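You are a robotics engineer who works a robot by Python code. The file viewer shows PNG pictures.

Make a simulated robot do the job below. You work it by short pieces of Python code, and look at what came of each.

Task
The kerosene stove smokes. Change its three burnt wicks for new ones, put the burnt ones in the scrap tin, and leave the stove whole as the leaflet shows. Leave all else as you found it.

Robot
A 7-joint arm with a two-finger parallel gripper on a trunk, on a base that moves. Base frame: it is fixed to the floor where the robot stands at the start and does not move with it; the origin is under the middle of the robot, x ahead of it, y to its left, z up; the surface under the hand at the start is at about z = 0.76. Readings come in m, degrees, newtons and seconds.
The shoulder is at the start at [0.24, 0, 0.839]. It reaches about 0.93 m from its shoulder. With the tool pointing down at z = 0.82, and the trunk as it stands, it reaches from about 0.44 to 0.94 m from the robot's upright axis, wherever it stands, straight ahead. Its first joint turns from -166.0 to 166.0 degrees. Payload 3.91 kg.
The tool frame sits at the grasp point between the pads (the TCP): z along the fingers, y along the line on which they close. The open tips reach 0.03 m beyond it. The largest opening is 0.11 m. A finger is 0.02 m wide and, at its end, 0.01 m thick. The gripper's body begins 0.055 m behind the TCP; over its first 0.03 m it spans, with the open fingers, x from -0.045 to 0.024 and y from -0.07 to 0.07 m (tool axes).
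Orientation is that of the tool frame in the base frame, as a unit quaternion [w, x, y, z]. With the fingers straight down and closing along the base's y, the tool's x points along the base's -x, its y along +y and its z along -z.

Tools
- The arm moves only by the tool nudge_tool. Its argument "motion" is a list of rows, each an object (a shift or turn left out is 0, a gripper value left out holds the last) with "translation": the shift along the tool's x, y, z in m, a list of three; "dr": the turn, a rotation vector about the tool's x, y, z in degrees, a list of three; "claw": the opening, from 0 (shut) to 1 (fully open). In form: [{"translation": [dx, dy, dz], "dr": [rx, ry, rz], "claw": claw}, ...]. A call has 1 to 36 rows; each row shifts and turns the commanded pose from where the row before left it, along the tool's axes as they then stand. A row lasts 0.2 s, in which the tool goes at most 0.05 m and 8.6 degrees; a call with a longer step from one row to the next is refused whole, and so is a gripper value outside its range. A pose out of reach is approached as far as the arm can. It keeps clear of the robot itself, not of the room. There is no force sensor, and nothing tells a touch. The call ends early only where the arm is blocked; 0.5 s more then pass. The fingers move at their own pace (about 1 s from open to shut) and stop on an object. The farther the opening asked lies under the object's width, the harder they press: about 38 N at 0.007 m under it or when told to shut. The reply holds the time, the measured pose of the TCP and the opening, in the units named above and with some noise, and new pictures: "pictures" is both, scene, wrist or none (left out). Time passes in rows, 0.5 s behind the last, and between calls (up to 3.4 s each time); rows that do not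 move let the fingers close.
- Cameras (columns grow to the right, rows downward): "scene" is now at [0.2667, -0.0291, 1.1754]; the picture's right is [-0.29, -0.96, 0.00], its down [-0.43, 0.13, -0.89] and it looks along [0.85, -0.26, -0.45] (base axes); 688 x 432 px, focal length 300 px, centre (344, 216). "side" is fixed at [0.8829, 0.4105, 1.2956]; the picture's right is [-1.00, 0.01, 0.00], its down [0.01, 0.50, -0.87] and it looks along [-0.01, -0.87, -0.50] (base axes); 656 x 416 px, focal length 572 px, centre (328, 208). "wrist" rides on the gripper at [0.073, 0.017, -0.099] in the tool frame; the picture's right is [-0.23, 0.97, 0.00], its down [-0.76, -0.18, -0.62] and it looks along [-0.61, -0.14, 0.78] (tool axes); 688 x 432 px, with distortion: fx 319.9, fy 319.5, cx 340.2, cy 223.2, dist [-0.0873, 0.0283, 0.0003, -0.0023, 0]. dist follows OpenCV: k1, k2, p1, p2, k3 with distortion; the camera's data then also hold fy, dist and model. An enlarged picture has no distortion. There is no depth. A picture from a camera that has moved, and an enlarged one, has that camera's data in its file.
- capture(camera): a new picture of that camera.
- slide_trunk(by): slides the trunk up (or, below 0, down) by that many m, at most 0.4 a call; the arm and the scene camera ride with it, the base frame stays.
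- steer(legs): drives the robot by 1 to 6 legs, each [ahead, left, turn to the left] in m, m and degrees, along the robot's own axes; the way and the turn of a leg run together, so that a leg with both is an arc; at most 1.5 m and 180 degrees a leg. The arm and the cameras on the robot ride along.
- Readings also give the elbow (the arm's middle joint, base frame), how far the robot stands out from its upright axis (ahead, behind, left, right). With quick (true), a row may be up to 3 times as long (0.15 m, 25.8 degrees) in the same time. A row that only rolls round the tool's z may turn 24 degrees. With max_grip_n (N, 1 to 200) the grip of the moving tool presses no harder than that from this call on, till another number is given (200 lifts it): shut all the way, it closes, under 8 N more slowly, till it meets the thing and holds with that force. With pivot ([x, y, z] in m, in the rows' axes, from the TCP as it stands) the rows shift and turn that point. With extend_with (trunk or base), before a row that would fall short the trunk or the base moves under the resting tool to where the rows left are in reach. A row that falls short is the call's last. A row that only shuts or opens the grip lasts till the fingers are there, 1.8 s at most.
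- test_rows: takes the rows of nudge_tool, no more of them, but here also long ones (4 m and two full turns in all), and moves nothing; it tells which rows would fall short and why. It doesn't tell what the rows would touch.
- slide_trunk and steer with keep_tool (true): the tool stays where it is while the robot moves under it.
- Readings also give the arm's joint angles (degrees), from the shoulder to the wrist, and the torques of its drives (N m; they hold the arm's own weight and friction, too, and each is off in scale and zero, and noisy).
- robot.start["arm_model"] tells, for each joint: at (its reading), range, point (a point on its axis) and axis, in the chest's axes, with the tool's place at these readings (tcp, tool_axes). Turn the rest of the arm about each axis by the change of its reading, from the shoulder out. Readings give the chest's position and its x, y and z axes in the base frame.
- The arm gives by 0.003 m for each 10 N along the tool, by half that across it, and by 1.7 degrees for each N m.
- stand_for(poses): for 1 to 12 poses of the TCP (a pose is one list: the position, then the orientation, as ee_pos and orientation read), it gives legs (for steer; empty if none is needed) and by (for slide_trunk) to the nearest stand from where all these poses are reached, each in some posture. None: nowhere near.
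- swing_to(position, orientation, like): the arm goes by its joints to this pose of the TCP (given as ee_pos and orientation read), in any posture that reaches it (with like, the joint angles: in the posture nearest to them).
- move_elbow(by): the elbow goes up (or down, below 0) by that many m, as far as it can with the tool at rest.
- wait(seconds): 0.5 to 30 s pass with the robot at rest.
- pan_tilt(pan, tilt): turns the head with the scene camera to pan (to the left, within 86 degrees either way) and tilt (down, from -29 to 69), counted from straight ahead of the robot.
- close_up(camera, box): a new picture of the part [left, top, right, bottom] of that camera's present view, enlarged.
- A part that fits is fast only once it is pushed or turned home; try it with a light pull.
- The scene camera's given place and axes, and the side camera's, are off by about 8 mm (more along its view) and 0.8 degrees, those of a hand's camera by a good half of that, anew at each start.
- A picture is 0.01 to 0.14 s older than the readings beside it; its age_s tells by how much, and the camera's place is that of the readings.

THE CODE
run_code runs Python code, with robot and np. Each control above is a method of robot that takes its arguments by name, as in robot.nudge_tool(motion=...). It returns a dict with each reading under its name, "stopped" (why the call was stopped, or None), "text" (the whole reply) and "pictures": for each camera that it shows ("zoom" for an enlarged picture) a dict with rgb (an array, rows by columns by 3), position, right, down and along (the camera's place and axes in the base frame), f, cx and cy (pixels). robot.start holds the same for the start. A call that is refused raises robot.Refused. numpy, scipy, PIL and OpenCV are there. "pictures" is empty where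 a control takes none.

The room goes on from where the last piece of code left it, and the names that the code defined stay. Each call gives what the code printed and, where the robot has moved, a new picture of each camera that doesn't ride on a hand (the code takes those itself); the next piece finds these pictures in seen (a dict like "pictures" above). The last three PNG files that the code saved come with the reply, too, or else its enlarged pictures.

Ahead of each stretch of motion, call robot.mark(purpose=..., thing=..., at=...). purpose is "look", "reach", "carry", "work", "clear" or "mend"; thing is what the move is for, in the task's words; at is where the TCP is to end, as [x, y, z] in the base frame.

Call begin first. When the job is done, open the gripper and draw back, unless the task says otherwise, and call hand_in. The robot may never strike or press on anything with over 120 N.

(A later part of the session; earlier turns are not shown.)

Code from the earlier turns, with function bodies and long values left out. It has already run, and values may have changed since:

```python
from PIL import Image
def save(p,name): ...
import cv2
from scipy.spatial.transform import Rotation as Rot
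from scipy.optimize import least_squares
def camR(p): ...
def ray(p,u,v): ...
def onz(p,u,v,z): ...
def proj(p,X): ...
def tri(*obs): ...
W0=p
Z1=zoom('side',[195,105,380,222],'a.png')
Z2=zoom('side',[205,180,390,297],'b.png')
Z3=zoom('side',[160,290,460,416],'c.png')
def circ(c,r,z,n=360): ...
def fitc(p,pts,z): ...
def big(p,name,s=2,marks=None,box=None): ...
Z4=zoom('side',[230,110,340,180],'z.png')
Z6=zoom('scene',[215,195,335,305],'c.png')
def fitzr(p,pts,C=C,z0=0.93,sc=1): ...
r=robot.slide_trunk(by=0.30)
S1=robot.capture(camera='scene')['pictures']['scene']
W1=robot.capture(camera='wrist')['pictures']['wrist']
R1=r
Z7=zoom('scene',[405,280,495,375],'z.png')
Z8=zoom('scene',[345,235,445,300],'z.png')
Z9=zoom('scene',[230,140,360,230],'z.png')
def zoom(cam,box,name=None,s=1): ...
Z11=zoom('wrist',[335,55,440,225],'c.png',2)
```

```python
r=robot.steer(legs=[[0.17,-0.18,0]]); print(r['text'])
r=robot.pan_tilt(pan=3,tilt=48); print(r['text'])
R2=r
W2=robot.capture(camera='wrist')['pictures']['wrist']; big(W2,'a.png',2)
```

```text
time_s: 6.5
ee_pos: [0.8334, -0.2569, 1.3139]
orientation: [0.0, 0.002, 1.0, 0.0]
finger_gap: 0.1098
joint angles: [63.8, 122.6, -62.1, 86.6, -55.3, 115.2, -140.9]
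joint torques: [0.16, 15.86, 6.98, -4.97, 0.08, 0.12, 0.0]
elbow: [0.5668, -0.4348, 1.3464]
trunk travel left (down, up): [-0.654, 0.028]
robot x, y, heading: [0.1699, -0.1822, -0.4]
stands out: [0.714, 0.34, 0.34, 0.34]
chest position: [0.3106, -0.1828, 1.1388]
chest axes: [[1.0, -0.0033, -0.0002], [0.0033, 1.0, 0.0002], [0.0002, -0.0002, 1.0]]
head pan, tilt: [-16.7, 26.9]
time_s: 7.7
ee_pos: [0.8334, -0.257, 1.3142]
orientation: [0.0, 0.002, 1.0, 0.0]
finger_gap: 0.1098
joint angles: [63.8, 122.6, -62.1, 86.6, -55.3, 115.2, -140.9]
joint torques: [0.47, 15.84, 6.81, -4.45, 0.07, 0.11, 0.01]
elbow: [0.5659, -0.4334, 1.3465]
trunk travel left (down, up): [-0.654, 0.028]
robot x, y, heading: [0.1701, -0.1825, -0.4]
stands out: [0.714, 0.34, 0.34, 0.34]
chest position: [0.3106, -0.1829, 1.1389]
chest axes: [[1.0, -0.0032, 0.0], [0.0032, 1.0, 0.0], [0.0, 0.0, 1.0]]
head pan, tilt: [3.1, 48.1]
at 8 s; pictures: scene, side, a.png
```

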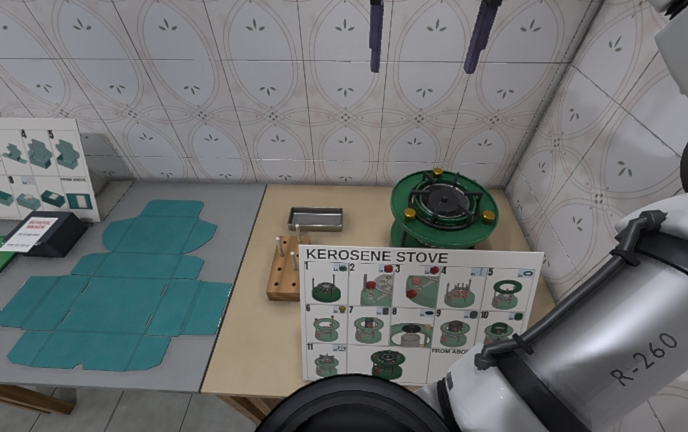

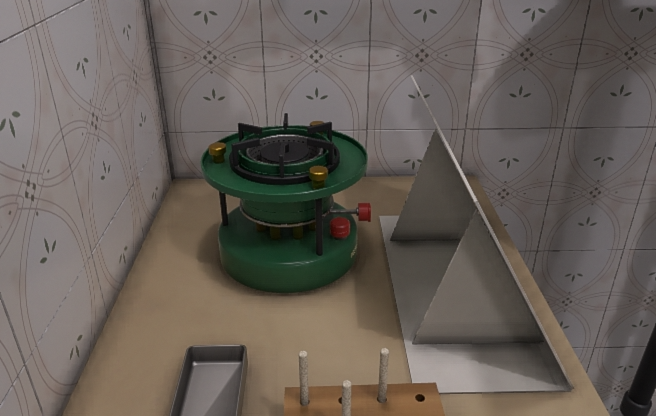

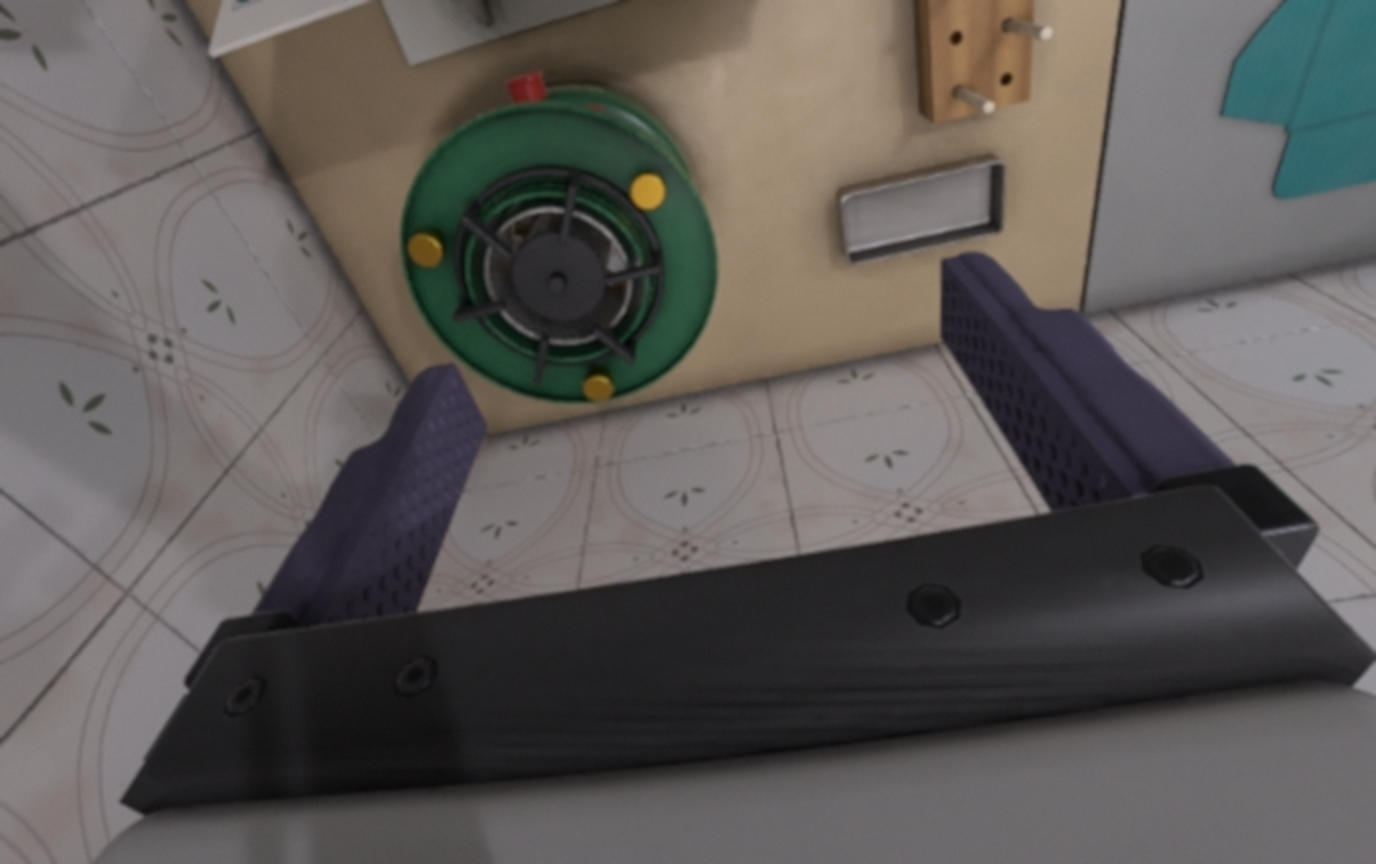

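```python
def state(n=6):
    rs=[robot.capture(camera='side') for _ in range(n)]
    P=np.array([r['ee_pos'] for r in rs]); Q=np.array([r['orientation'] for r in rs])
    Q=Q*np.sign(Q@Q[0])[:,None]; q=Q.mean(0)
    return P.mean(0),Rot.from_quat([q[1],q[2],q[3],q[0]]).as_matrix(),rs[-1],P.std(0)
r=robot.capture(camera='side'); print(r.keys(), r.get('ee_pos'), r.get('orientation'), r.get('time_s'))
ZW2=zoom('wrist',[180,35,355,210],'a.png',2)
ZS2=zoom('scene',[385,160,505,250],'b.png',2)
print({k:v for k,v in ZW2.items() if k!='rgb'},ZW2['rgb'].shape)
print({k:v for k,v in W2.items() if k!='rgb'})
```

```text
dict_keys(['stopped', 'text', 'taken', 'pictures']) None None None
{'position': array([ 0.7584, -0.2392,  1.4129]), 'right': array([ 0.2304,  0.9731, -0.    ]), 'down': array([ 0.7601, -0.1801,  0.6244]), 'along': array([ 0.6076, -0.1439, -0.7812]), 'f': 754.4, 'cx': 522.4, 'cy': 464.4, 'age_s': 0.04} (433, 688, 3)
{'position': array([ 0.7584, -0.2392,  1.4129]), 'right': array([ 0.2304,  0.9731, -0.    ]), 'down': array([ 0.7601, -0.1801,  0.6244]), 'along': array([ 0.6076, -0.1439, -0.7812]), 'f': 319.9, 'cx': 340.2, 'cy': 223.2, 'fy': 319.5, 'dist': array([-0.0873,  0.0283,  0.0003, -0.0023,  0.    ]), 'model': 'radial', 'age_s': 0.04}
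at 8 s; pictures: a.png, b.png
```

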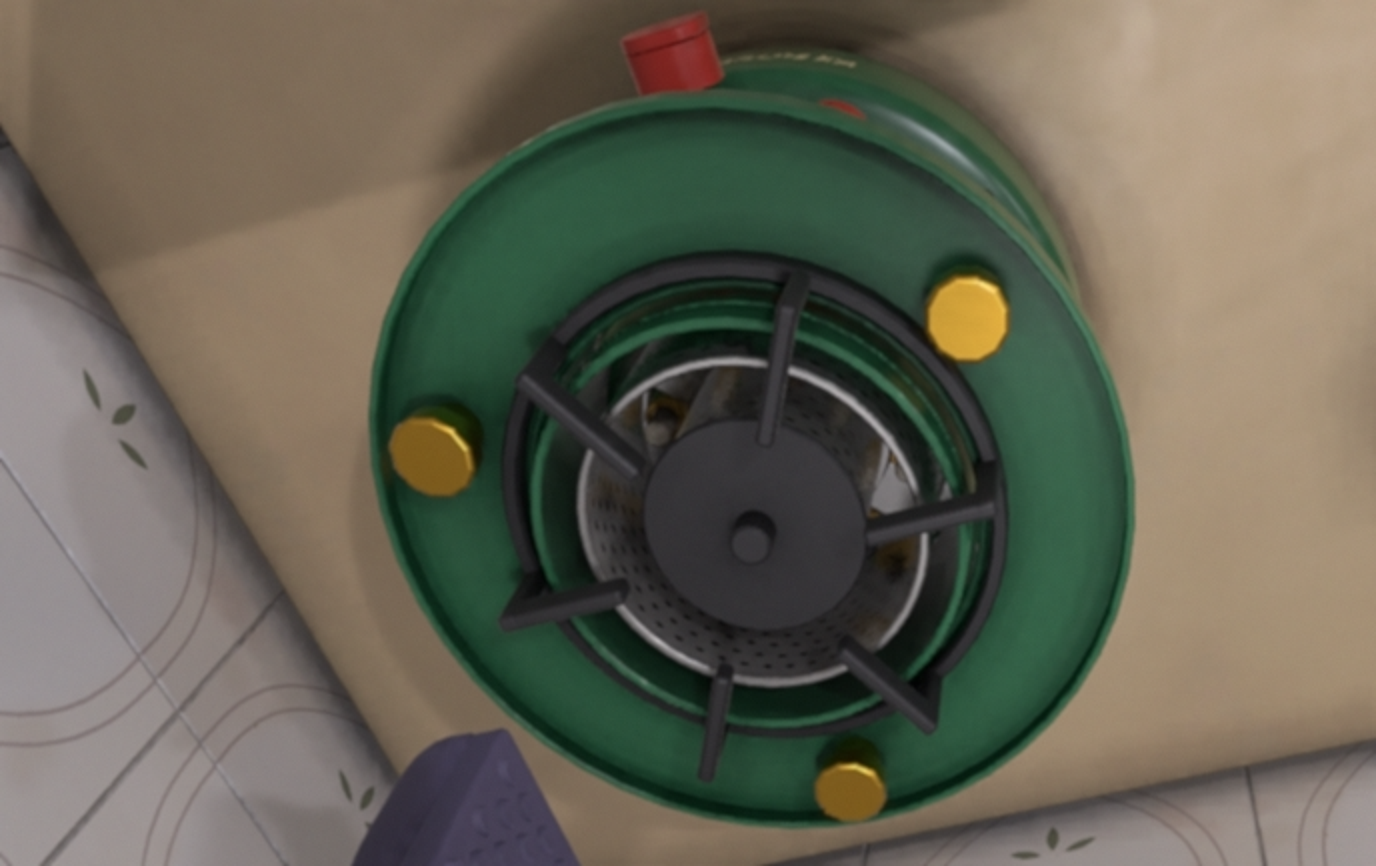

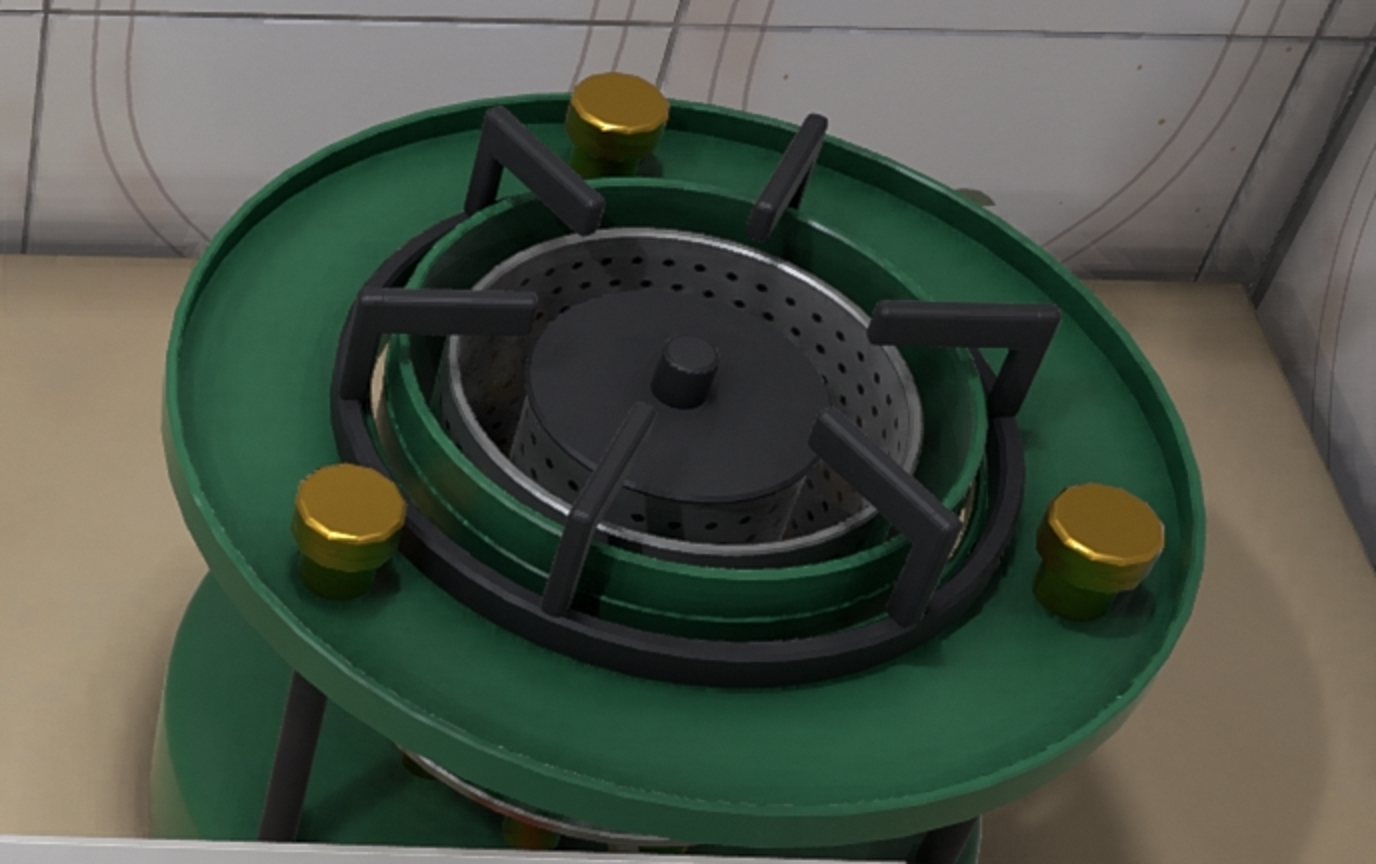

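```python
OBS=[]   # (camname, picture, feature, u, v, sigma_px)
def add(cam,p,d,s=2,sig=1.0):
    for k,(u,v) in d.items(): OBS.append((cam,p,k,(u+.5)/s-.5,(v+.5)/s-.5,sig))
CAL={c:np.zeros(6) for c in ('wrist','scene','side')}
PRI={'wrist':(0.003,0.3),'scene':(0.006,0.6),'side':(0.006,0.6)}
def cor(p,cam,x=None):
    x=CAL[cam] if x is None else x
    R=camR(p); q=dict(p); q['position']=np.array(p['position'])+R@x[:3]
    R2=R@Rot.from_rotvec(x[3:]).as_matrix(); q['right'],q['down'],q['along']=R2.T; return q
FEAT={}; EXTRA=[]
def bundle(verbose=True):
    names=sorted({o[2] for o in OBS}); cams=list(CAL)
    pics=[]; 
    for o in OBS:
        key=(o[0],tuple(np.round(o[1]['position'],5)))
        if key not in pics: pics.append(key)
    for n in names:
        if n not in FEAT: FEAT[n]=tri(*[(cor(o[1],o[0]),o[3],o[4]) for o in OBS if o[2]==n])[0]
    x0=np.r_[np.concatenate([CAL[c] for c in cams]),np.concatenate([FEAT[n] for n in names]),np.zeros(6*len(pics))]
    nb=18+3*len(names)
    def f(x):
        res=[]; cache={}
        for cam,p,k,u,v,sig in OBS:
            if id(p) not in cache:
                j=pics.index((cam,tuple(np.round(p['position'],5)))); i=cams.index(cam)
                cache[id(p)]=cor(p,cam,x[6*i:6*i+6]+x[nb+6*j:nb+6*j+6])
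            i=names.index(k); res+=list((proj(cache[id(p)],x[18+3*i:21+3*i])[0]-[u,v])/sig)
        for i,c in enumerate(cams): res+=list(x[6*i:6*i+3]/PRI[c][0])+list(x[6*i+3:6*i+6]/np.radians(PRI[c][1]))
        for j,(c,_) in enumerate(pics):
            k={'wrist':1,'scene':2,'side':0.01}[c]
            res+=list(x[nb+6*j:nb+6*j+3]/(0.0003*k))+list(x[nb+6*j+3:nb+6*j+6]/np.radians(0.06*k))
        F={n:x[18+3*i:21+3*i] for i,n in enumerate(names)}
        for e in EXTRA: res+=list(np.atleast_1d(e(F,{c:x[6*i:6*i+6] for i,c in enumerate(cams)})))
        return np.array(res)
    s=least_squares(f,x0,x_scale=1e-3,loss='soft_l1',f_scale=2); x=s.x
    for i,c in enumerate(cams): CAL[c]=x[6*i:6*i+6]
    sd=np.sqrt(np.diag(np.linalg.inv(s.jac.T@s.jac)))
    for i,n in enumerate(names): FEAT[n]=x[18+3*i:21+3*i]
    if verbose:
        for c in cams: print(c,CAL[c][:3]*1000,np.degrees(CAL[c][3:]))
        for i,n in enumerate(names): print(n,FEAT[n],(sd[18+3*i:21+3*i]*1000).round(1))
        e=s.fun[:2*len(OBS)].reshape(-1,2); print('rms',np.sqrt((e**2).mean()).round(2),[(o[0],o[2],ee.round(1).tolist()) for o,ee in zip(OBS,e) if np.abs(ee).max()>2])
add('wrist',ZW2,dict(N120=(968,318),N240=(432,456),N0=(851,791),K=(752,542)))
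add('scene',ZS2,dict(N0=(618,98),N120=(349,502),N240=(1106,521),K=(690,354)))
add('scene',Z8,dict(N0=(513,122),N120=(415,546),N240=(1143,402),K=(688,336)))
add('side',Z4,dict(K=(650,393),N120=(1053,708)),sig=2)
add('side',Z1,dict(N0=(79,143),N120=(438,228),N240=(433,66)),s=1,sig=1.5)
add('wrist',Z11,dict(wA=(671,389),wB=(805,469),wC=(708,594)))
add('side',Z3,dict(wA=(491,273),wB=(408,344),wC=(313,279)),s=1)
add('scene',Z6,dict(wA=(326,148),wB=(240,123),wC=(312,80)),s=1)
bundle()
print(Z8['rgb'].shape,ZS2['rgb'].shape,Z11['rgb'].shape,Z4['rgb'].shape)

def Rpsi(psi): 
    a=np.radians(psi); return np.array([[-np.cos(a),-np.sin(a),0],[-np.sin(a),np.cos(a),0],[0,0,-1]]).T
def Rof(r):
    q=r['orientation']; return Rot.from_quat([q[1],q[2],q[3],q[0]]).as_matrix()
LAST=R2
CMD=dict(p=np.array(R2['ee_pos']),R=Rof(R2),claw=1.0)
def plan(wps,v=0.04,rad=0.05,vend=None,rot=8.0):
    # wps: [(pos,R or psi or None,claw or None)], corners rounded, eased at both ends
    P=[CMD['p']];Rs=[CMD['R']];G=[CMD['claw']]
    for p,R,g in wps:
        P.append(np.array(p,float)); Rs.append(Rs[-1] if R is None else (Rpsi(R) if np.isscalar(R) else R)); G.append(G[-1] if g is None else g)
    n=len(P)-1; rv=[Rot.from_matrix(Rs[i].T@Rs[i+1]).as_rotvec() for i in range(n)]
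    L=[np.linalg.norm(P[i+1]-P[i]) for i in range(n)]
    def lin(t):
        i=min(int(t),n-1); return P[i]+(t-i)*(P[i+1]-P[i])
    ts=np.linspace(0,n,400*n+1); X=np.array([lin(t) for t in ts])
    rads=np.broadcast_to(rad,(max(n-1,1),))
    for i in range(1,n):
        d=min(rads[i-1],0.5*L[i-1] if i>1 else 0.95*L[0],0.5*L[i] if i<n-1 else 0.95*L[i])
        if d<1e-5: continue
        t0,t1=i-d/L[i-1],i+d/L[i]; m=(ts>t0)&(ts<t1); tt=ts[m]
        u=np.where(tt<i,0.5*(tt-t0)/(i-t0),0.5+0.5*(tt-i)/(t1-i))[:,None]
        X[m]=(1-u)**2*lin(t0)+2*u*(1-u)*P[i]+u**2*lin(t1)
    vs=np.broadcast_to(v,(n,)); seg=np.minimum(ts[:-1].astype(int),n-1)
    ds=np.linalg.norm(np.diff(X,axis=0),axis=1)
    dr=np.array([np.degrees(np.linalg.norm(r)) for r in rv])[seg]/400
    cost=np.maximum(np.maximum(ds/vs[seg],dr/rot),1e-6); cum=np.r_[0,np.cumsum(cost)]
    tot=cum[-1]
    if tot<=1.0: w=np.ones(1)
    else:
        N=int(np.ceil(tot+0.9)); w=np.ones(N); w[0]=0.55; w[-1]=0.55
    knots=np.cumsum(w)/w.sum()*tot
    rows=[];pp,Rp=P[0],Rs[0]
    for c in knots:
        t=np.interp(c,cum,ts); i=min(int(t),n-1); x=np.array([np.interp(t,ts,X[:,k]) for k in range(3)])
        R=Rs[i]@Rot.from_rotvec(rv[i]*(t-i)).as_matrix()
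        rows.append(dict(translation=(Rp.T@(x-pp)).tolist(),dr=np.degrees(Rot.from_matrix(Rp.T@R).as_rotvec()).tolist(),claw=float(G[i+1])))
        pp,Rp=x,R
    return rows,dict(p=P[-1],R=Rs[-1],claw=G[-1])
def show(r):
    R=Rof(r); e=np.degrees(Rot.from_matrix(R@CMD['R'].T).as_rotvec())
    print('t',r['time_s'],'pos',r['ee_pos'],'err mm',((np.array(r['ee_pos'])-CMD['p'])*1000).round(1),'rot err',e.round(2),'gap',r['finger_gap'],'stopped',r['stopped'])
    print('   q',r['joint angles'],'tq',r['joint torques'],'elbow',r['elbow'],'chest z',r['chest position'][2])
def go(wps,pre=[],post=[],grip=None,**kw):
    global LAST
    rows,end=plan(wps,**kw); rows=pre+rows+post
    for k in range(0,len(rows),36):
        a=dict(motion=rows[k:k+36])
        if grip: a['max_grip_n']=grip
        r=robot.nudge_tool(**a); LAST=r
        if r['stopped']:
            print(r['text']); CMD.update(p=np.array(r['ee_pos']),R=Rof(r)); raise RuntimeError('stopped')
    CMD.update(end)
    if post and 'claw' in post[-1]: CMD['claw']=post[-1]['claw']
    show(r); return r
def claw(g,grip=None):
    global LAST
    a=dict(motion=[dict(claw=float(g))])
    if grip: a['max_grip_n']=grip
    r=robot.nudge_tool(**a); LAST=r; CMD['claw']=g; show(r); return r
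def test(wps,**kw):
    rows,_=plan(wps,**kw); r=robot.test_rows(motion=rows); print(len(rows),r['text'])
test([([0.938,-0.327,1.07],-90,0.3),([0.938,-0.327,0.985],None,None)])
test([([0.938,-0.327,1.07],-90,0.3),([1.06,-0.205,1.07],None,None),([1.06,-0.205,0.85],None,None)])
```

```text
wrist [-0.0849 -0.0811  0.7171] [-0.0088 -0.0334 -0.0093]
scene [-1.0279 -2.2322 -3.8648] [ 0.3001 -0.6368  0.1862]
side [-1.4287 -0.8291  1.8188] [ 0.068   0.1879 -0.0117]
K [ 0.9359 -0.3782  0.9588] [3.3 3.4 4. ]
N0 [ 1.0355 -0.3772  0.9562] [3.4 3.5 4.1]
N120 [ 0.8856 -0.2927  0.9565] [3.  3.1 3.8]
N240 [ 0.8876 -0.4651  0.9559] [3.3 3.7 4.3]
wA [ 0.8183 -0.0296  0.8761] [3.3 3.2 3.7]
wB [0.8594 0.0135 0.876 ] [3.3 3.2 3.8]
wC [ 0.9022 -0.0272  0.8759] [3.3 3.3 3.8]
rms 0.25 []
(432, 688, 3) (432, 688, 3) (433, 688, 3) (416, 656, 3)
15 every row is in reach
22 every row is in reach
at 8 s; pictures: scene, side
```

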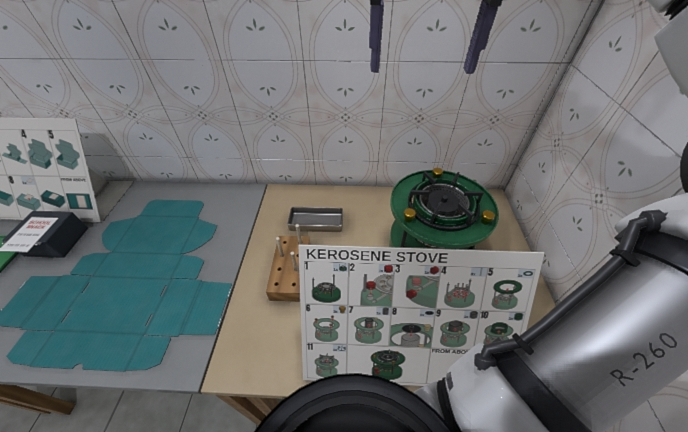

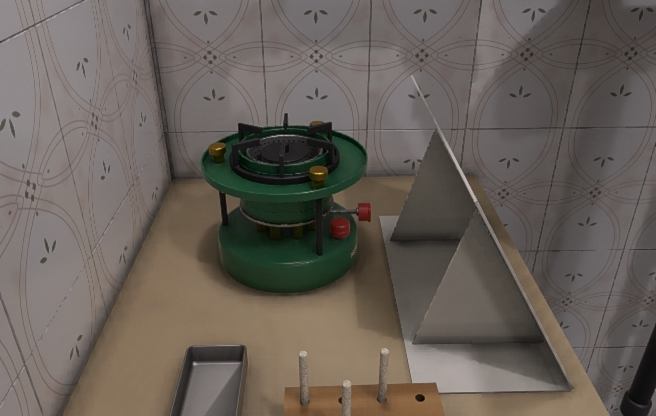

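```python
robot.mark(purpose='reach',thing='pan support of the stove',at=[0.936,-0.322,0.99])
r=go([([0.936,-0.322,1.10],-90,0.25),([0.936,-0.322,1.045],None,None)],rad=0.05,v=0.045)
W3=robot.capture(camera='wrist')['pictures']['wrist']
ZW3=zoom('wrist',[130,0,560,300],'a.png',2)
ZD3=zoom('side',[195,20,385,200],'b.png',2)
ZS3=zoom('scene',[385,110,505,250],'c.png',2)
```

```text
t 11.0 pos [0.9348, -0.323, 1.0451] err mm [-1.2 -1.   0.1] rot err [ 0.08 -0.08  0.32] gap 0.0269 stopped None
   q [61.5, 107.0, -90.5, 91.0, -72.9, 89.3, -61.3] tq [0.5, 20.91, 9.55, -2.43, -0.04, -0.01, -0.03] elbow [0.6063, -0.4669, 1.2455] chest z 1.139
at 11 s; pictures: scene, side, a.png, b.png, c.png
```

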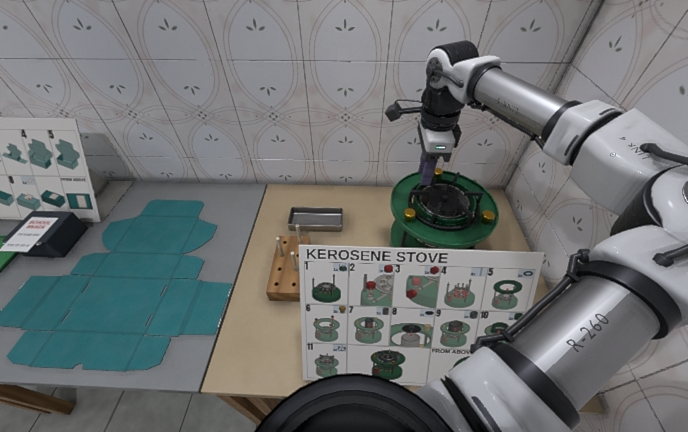

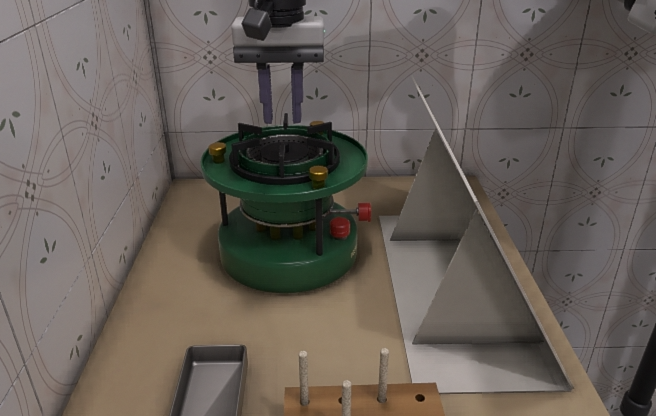

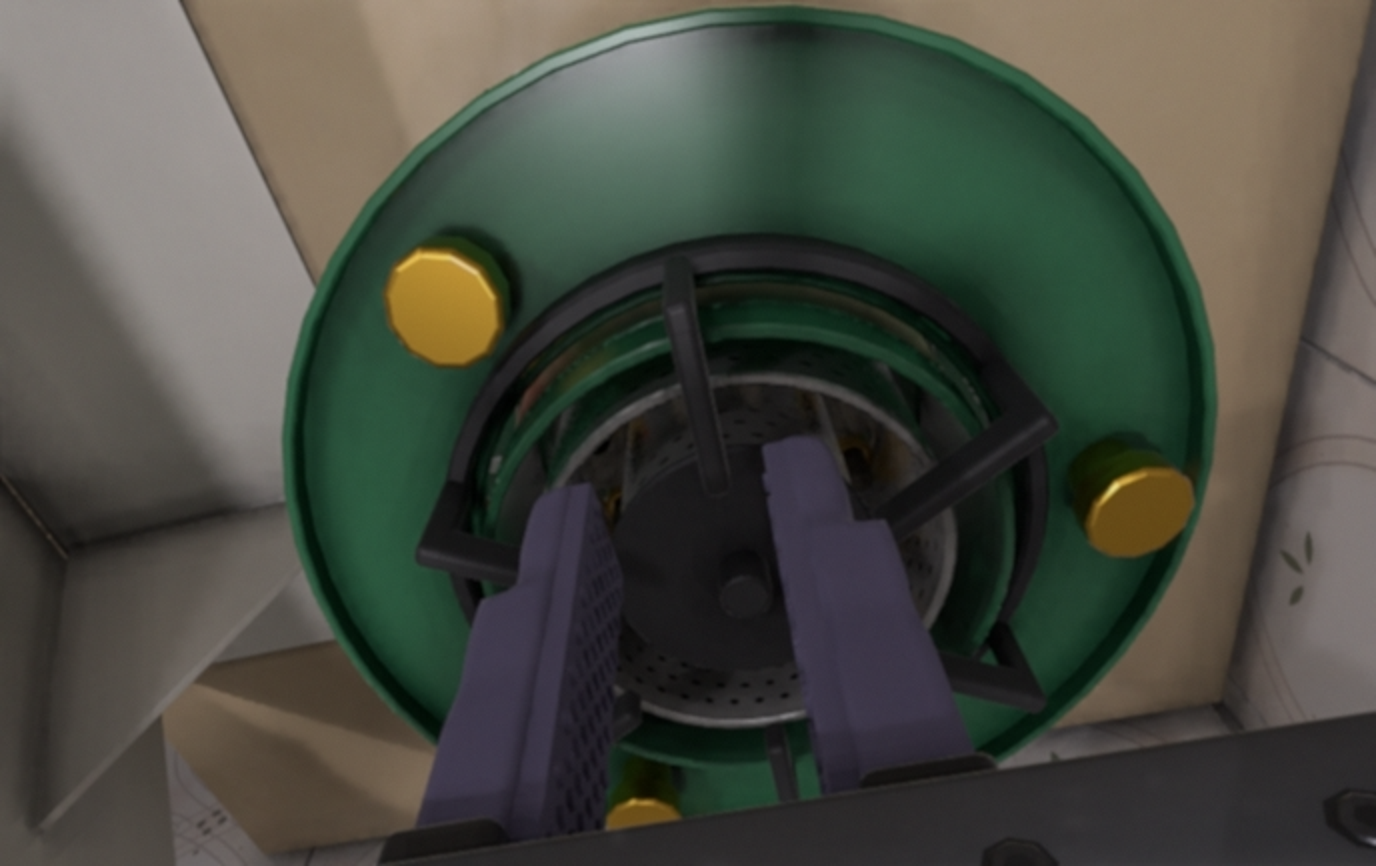

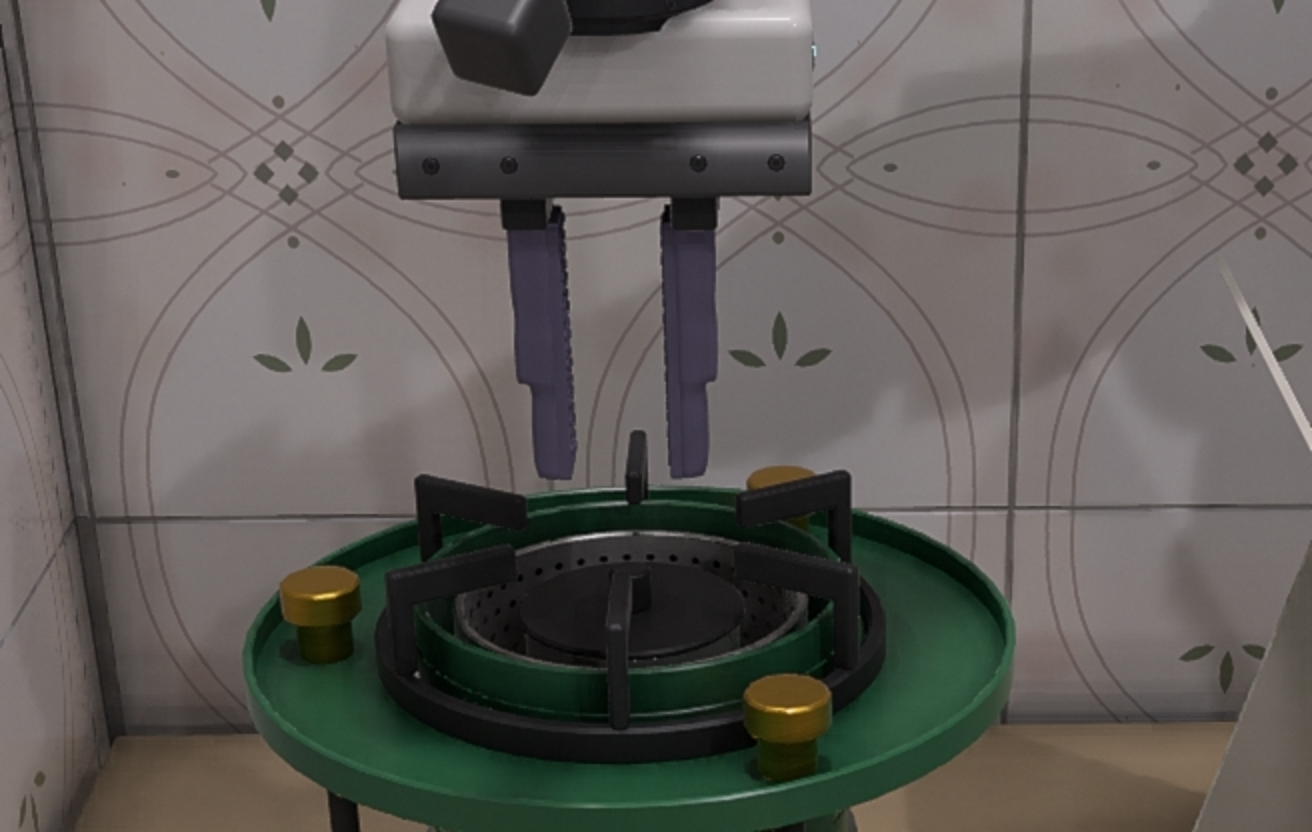

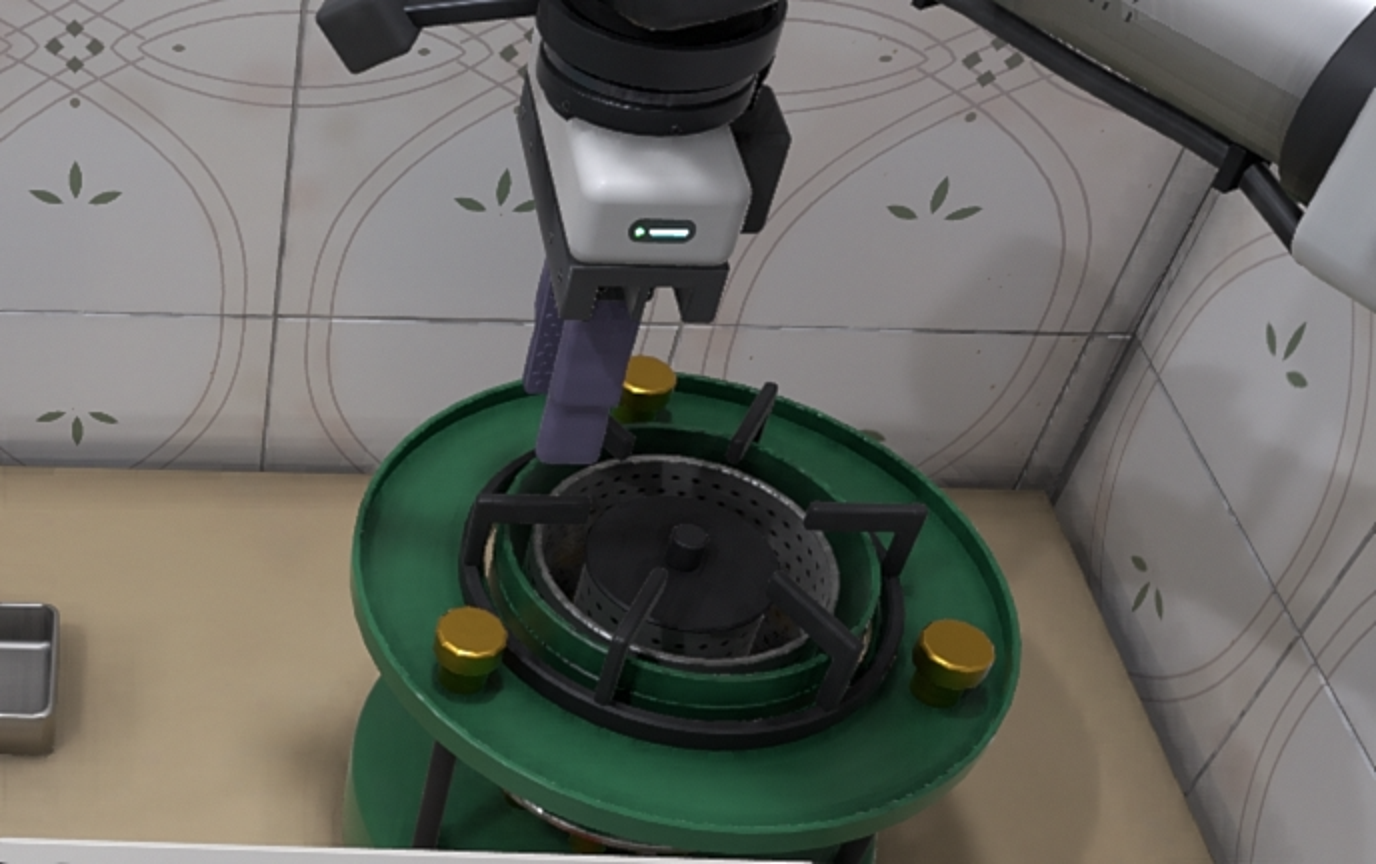

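```python
ST={}
def station(name,r,W=None):
    ST[name]=dict(p=np.array(r['ee_pos']),R=Rof(r),gap=r['finger_gap'],W=W)
station(0,robot.start,W0); station(1,R1,W1); station(2,R2,W2); station(3,LAST,W3)
for k,s in ST.items(): print(k,s['R'].T@(s['W']['position']-s['p']), Rot.from_matrix(s['R'].T@camR(s['W'])).as_rotvec(degrees=True))
M0p=np.array([0.0735,0.0175,-0.099]); M0R=Rot.from_matrix([s['R'].T@camR(s['W']) for s in ST.values()]).mean().as_matrix()
OB=[]
def ob(st,cam,p,d,s=2,sig=1.0):
    for k,(u,v) in d.items(): OB.append((st,cam,p,k,(u+.5)/s-.5,(v+.5)/s-.5,sig))
ob(2,'wrist',ZW2,dict(N120=(968,318),N240=(432,456),N0=(851,791),K=(752,542)),sig=0.7)
ob(2,'scene',ZS2,dict(N0=(618,98),N120=(349,502),N240=(1106,521),K=(690,354)))
ob(1,'scene',Z8,dict(N0=(513,122),N120=(415,546),N240=(1143,402),K=(688,336)))
ob(0,'side',Z4,dict(K=(650,393),N120=(1053,708)),sig=2)
ob(0,'side',Z1,dict(N0=(79,143),N120=(438,228),N240=(433,66)),s=1,sig=1.5)
ob(1,'wrist',Z11,dict(wA=(671,389),wB=(805,469),wC=(708,594)))
ob(0,'side',Z3,dict(wA=(491,273),wB=(408,344),wC=(313,279)),s=1)
ob(0,'scene',Z6,dict(wA=(326,148),wB=(240,123),wC=(312,80)),s=1)
ob(3,'wrist',ZW3,dict(N120=(444,307),N0=(1139,513),K=(745,596),fR=(763,447),fL=(592,485)),sig=0.7)
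ob(3,'side',ZD3,dict(N0=(321,580),N120=(788,690),s4=(431,166),s3=(509,165),s2=(698,163),s1=(776,162),fR=(573,478),fL=(671,476)),sig=0.7)
ob(3,'scene',ZS3,dict(N120=(471,629),N240=(957,643),K=(688,536)),sig=0.7)
ob(2,'wrist',W2,dict(s1=(243,695),s2=(416,676),s3=(933,605),s4=(1171,566),fR=(942,260),fL=(455,365),gR=(941,343),gL=(486,428)),sig=0.8)
ob(1,'scene',Z9,dict(s4=(324,198),s3=(488,184),s2=(869,152),s1=(1018,140),fR=(338,808),fL=(1080,707)),sig=1.0)
PAR={'wrist':np.zeros(6),'scene':CAL['scene'].copy(),'side':CAL['side'].copy(),'scr':np.array([0.024,-0.064,0.027,0.048]),'fin':np.array([0.01,0.0,0.03])}
for k in ('N0','N120','N240','K','wA','wB','wC'): PAR[k]=FEAT[k].copy()
def toolpt(k,P,gap):
    if k in('s1','s2','s3','s4'):
        x,z,a,b=P['scr']; return np.array([x,{'s1':-b,'s2':-a,'s3':a,'s4':b}[k],z])
    if k in('fR','fL','gR','gL'):
        w,d,z=P['fin']; return np.array([w if k[0]=='f' else -w,(gap/2+d)*(1 if k[1]=='R' else -1),z])
def tool(st,P=None):
    P=P or PAR; s=ST[st]; x=P.get(('T',st),np.zeros(6)); return s['p']+x[:3],Rot.from_rotvec(x[3:]).as_matrix()@s['R']
def mount(P=None):
    P=P or PAR; return M0p+P['wrist'][:3],M0R@Rot.from_rotvec(P['wrist'][3:]).as_matrix()
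def wcam(p,tp,tR,P=None):
    mp,mR=mount(P); q=dict(p); q['position']=tp+tR@mp; q['right'],q['down'],q['along']=(tR@mR).T; return q
def cam_at(st,cam,p,P=None):
    P=P or PAR
    if cam=='wrist': return wcam(p,*tool(st,P),P)
    if cam=='side': return cor(p,cam,P['side'])
    return cor(p,cam,P['scene']+P.get(('S',st),np.zeros(6)))
def solve(verbose=True,extra=None):
    for st in ST: PAR.setdefault(('T',st),np.zeros(6))
    for o in OB:
        if o[1]=='scene': PAR.setdefault(('S',o[0]),np.zeros(6))
        if toolpt(o[3],PAR,0) is None and o[3] not in PAR:
            PAR[o[3]]=tri(*[(cam_at(*a[:3]),a[4],a[5]) for a in OB if a[3]==o[3]])[0]
    keys=list(PAR); idx=np.cumsum([0]+[len(PAR[k]) for k in keys])
    def f(x):
        P={k:x[idx[i]:idx[i+1]] for i,k in enumerate(keys)}; res=[];cache={}
        for st,cam,p,k,u,v,sig in OB:
            if id(p) not in cache: cache[id(p)]=cam_at(st,cam,p,P)
            X=toolpt(k,P,ST[st]['gap'])
            if X is None: X=P[k]
            else: tp,tR=tool(st,P); X=tp+tR@X
            res+=list((proj(cache[id(p)],X)[0]-[u,v])/sig)
        for c in PRI: res+=list(P[c][:3]/PRI[c][0])+list(P[c][3:]/np.radians(PRI[c][1]))
        res+=list((P['fin']-[0.01,0,0.03])/[0.001,0.001,0.0005])
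        for k in keys:
            if isinstance(k,tuple):
                a,b=(0.0005,0.1) if k[0]=='T' else (0.0007,0.1)
                res+=list(P[k][:3]/a)+list(P[k][3:]/np.radians(b))
        res+=[(P['N0'][2]-P['N120'][2])/0.0002,(P['N0'][2]-P['N240'][2])/0.0002]
        if extra: res+=list(extra(P))
        return np.array(res)
    s=least_squares(f,np.concatenate([PAR[k] for k in keys]),x_scale=1e-3,loss='soft_l1',f_scale=2)
    sd=np.sqrt(np.diag(np.linalg.pinv(s.jac.T@s.jac)))
    for i,k in enumerate(keys):
        PAR[k]=s.x[idx[i]:idx[i+1]]
        if verbose and not (isinstance(k,tuple) and k[0]=='S'): print(k,(PAR[k]*1000).round(1),(sd[idx[i]:idx[i+1]]*1000).round(1)[:3])
    e=s.fun[:2*len(OB)].reshape(-1,2); print('rms',np.sqrt((e**2).mean()).round(2),[(o[0],o[1],o[3],ee.round(1).tolist()) for o,ee in zip(OB,e) if np.abs(ee).max()>2])
solve()
```

```text
0 [ 0.0734  0.0187 -0.0987] [-27.4827 -34.5092  98.8199]
1 [ 0.0744  0.0166 -0.0998] [-27.4763 -34.58    98.713 ]
2 [ 0.0751  0.0175 -0.0987] [-27.4745 -34.5964  98.6958]
3 [ 0.0725  0.0175 -0.0996] [-27.3279 -34.5951  98.6721]
wrist [-0.3 -3.8  0.9 -1.8 -0.7  0.4] [0.4 0.2 0.6]
scene [  1.8  -2.   -3.    5.4 -10.8   3.7] [1.3 1.3 1.6]
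side [-0.6 -1.   5.6  0.7 -1.1  5.7] [2.3 2.4 2.4]
scr [ 23.9 -63.7  25.   45.7] [0.4 0.6 0.1]
fin [ 9.9  0.8 30. ] [0.2 0.1 0.5]
N0 [1037.9 -381.1  954.4] [0.7 0.8 0.9]
N120 [ 888.  -296.3  954.4] [0.5 0.5 0.9]
N240 [ 889.5 -469.1  954.3] [0.7 0.8 0.9]
K [ 938.2 -382.1  956.9] [0.6 0.7 0.9]
wA [820.8 -32.8 873.8] [1.1 1.  1.4]
wB [861.8  10.4 874.1] [1.2 1.1 1.5]
wC [904.7 -30.4 874. ] [1.1 1.1 1.5]
('T', 0) [ 0.  0. -0. -0.  0.  0.] [0.5 0.5 0.5]
('T', 1) [ 0.1  0.  -0.  -0.6 -0.3 -0.3] [0.5 0.5 0.5]
('T', 2) [-0.   0.1 -0.1  0.9  0.2 -0.1] [0.5 0.5 0.5]
('T', 3) [-0.  -0.1  0.1 -0.3  1.1  0.6] [0.5 0.5 0.5]
rms 0.44 []
at 11 s; pictures: none, as the robot has not moved
```

```python
C=np.array([0.9384,-0.3821])
cW3=cam_at(3,'wrist',ZW3); cW2=cam_at(2,'wrist',ZW2); cS2=cam_at(2,'scene',ZS2); cD4=cam_at(0,'side',Z4); cD1=cam_at(0,'side',Z1); cD2=cam_at(0,'side',Z2)
def px(u,v,s=2): return ((u+.5)/s-.5,(v+.5)/s-.5)
print('arm outer',tri((cW3,*px(679,309)),(cS2,*px(366,291)),(cD4,*px(610,542)),(cW2,*px(993,508))))
print('arm inner',tri((cW3,*px(716,491)),(cS2,*px(534,296)),(cD4,*px(628,400)),(cW2,*px(868,537))))
print('arm270 outer',tri((cS2,*px(1055,309)),(cD4,*px(668,40)),(cW2,*px(503,624))))
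def fitcirc(obs,z0,r0,c0=None,fixc=False):
    c0=C if c0 is None else c0
    def f(x):
        res=[]
        for p,pts,s in obs:
            Q=proj(p,circ(c0 if fixc else x[2:4],x[1],x[0],3000))
            for u,v in pts:
                q=np.array(px(u,v,s)); d=np.linalg.norm(Q-q,axis=1); i=d.argmin(); t=Q[(i+1)%3000]-Q[i-1]; t/=np.linalg.norm(t); res.append(t[0]*(q-Q[i])[1]-t[1]*(q-Q[i])[0])
        return np.r_[res,(x[2:4]-c0)*1]
    s=least_squares(f,[z0,r0,*c0],x_scale=1e-3,diff_step=1e-5); return s.x,np.abs(s.fun).max().round(1)
print('casing outer',fitcirc([(cD4,[(88,490),(660,216),(620,665),(200,597),(1080,582)],2),(cS2,[(398,345),(650,178),(986,440),(720,581)],2),(cW2,[(531,510),(750,315),(970,540),(760,727)],2)],0.952,0.07))
print('sleeve outer',fitcirc([(cD4,[(195,490),(660,295),(1105,470)],2),(cS2,[(447,355),(650,228),(923,425),(720,557)],2),(cW2,[(577,505),(740,357),(929,550),(770,688)],2)],0.946,0.058))
print('tank bottom',fitcirc([(cD2,[(290,402),(150,377),(430,372),(210,395),(370,393)],1)],0.76,0.111,fixc=True))
def ortho(p,z,c,half=0.1,n=800):
    g=np.linspace(half,-half,n); X,Y=np.meshgrid(g+c[0],g+c[1],indexing='ij')   # up=+x, left=+y
    U=proj(p,np.c_[X.ravel(),Y.ravel(),np.full(n*n,z)]).astype(np.float32)
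    return cv2.remap(p['rgb'],U[:,0].reshape(n,n),U[:,1].reshape(n,n),cv2.INTER_CUBIC)
def gam(a,g=0.6): return (255*(a/255.)**g).astype(np.uint8)
ZD3b=zoom('side',[228,135,283,170]); big(ZD3b,'a.png',2)
ZW3b=zoom('wrist',[400,110,500,230]); ZW3b['rgb']=gam(ZW3b['rgb']); big(ZW3b,'b.png',2)
Image.fromarray(np.hstack([gam(ortho(cW2,0.952,C,0.09,700)),gam(ortho(cS2,0.952,C,0.09,700))])).save('c.png')
```

```text
arm outer (array([ 0.9383, -0.3016,  0.9736]), [0.00015987605810136775, 0.0006138519303598292, 0.0005713744246920743, 0.00019204457426374533])
arm inner (array([ 0.9381, -0.3413,  0.9739]), [0.0004155652104584519, 0.00044975823643608395, 0.0004282660141043901, 0.00025912800622993157])
arm270 outer (array([ 0.9396, -0.4639,  0.9734]), [0.0002542444437647509, 0.0003758163231927647, 0.0002129798919733931])
casing outer (array([ 0.9519,  0.0703,  0.9387, -0.3828]), np.float64(3.9))
sleeve outer (array([ 0.9464,  0.057 ,  0.9387, -0.3829]), np.float64(2.3))
tank bottom (array([ 0.7592,  0.1062,  0.9384, -0.3821]), np.float64(1.1))
at 11 s; pictures: a.png, b.png, c.png
```

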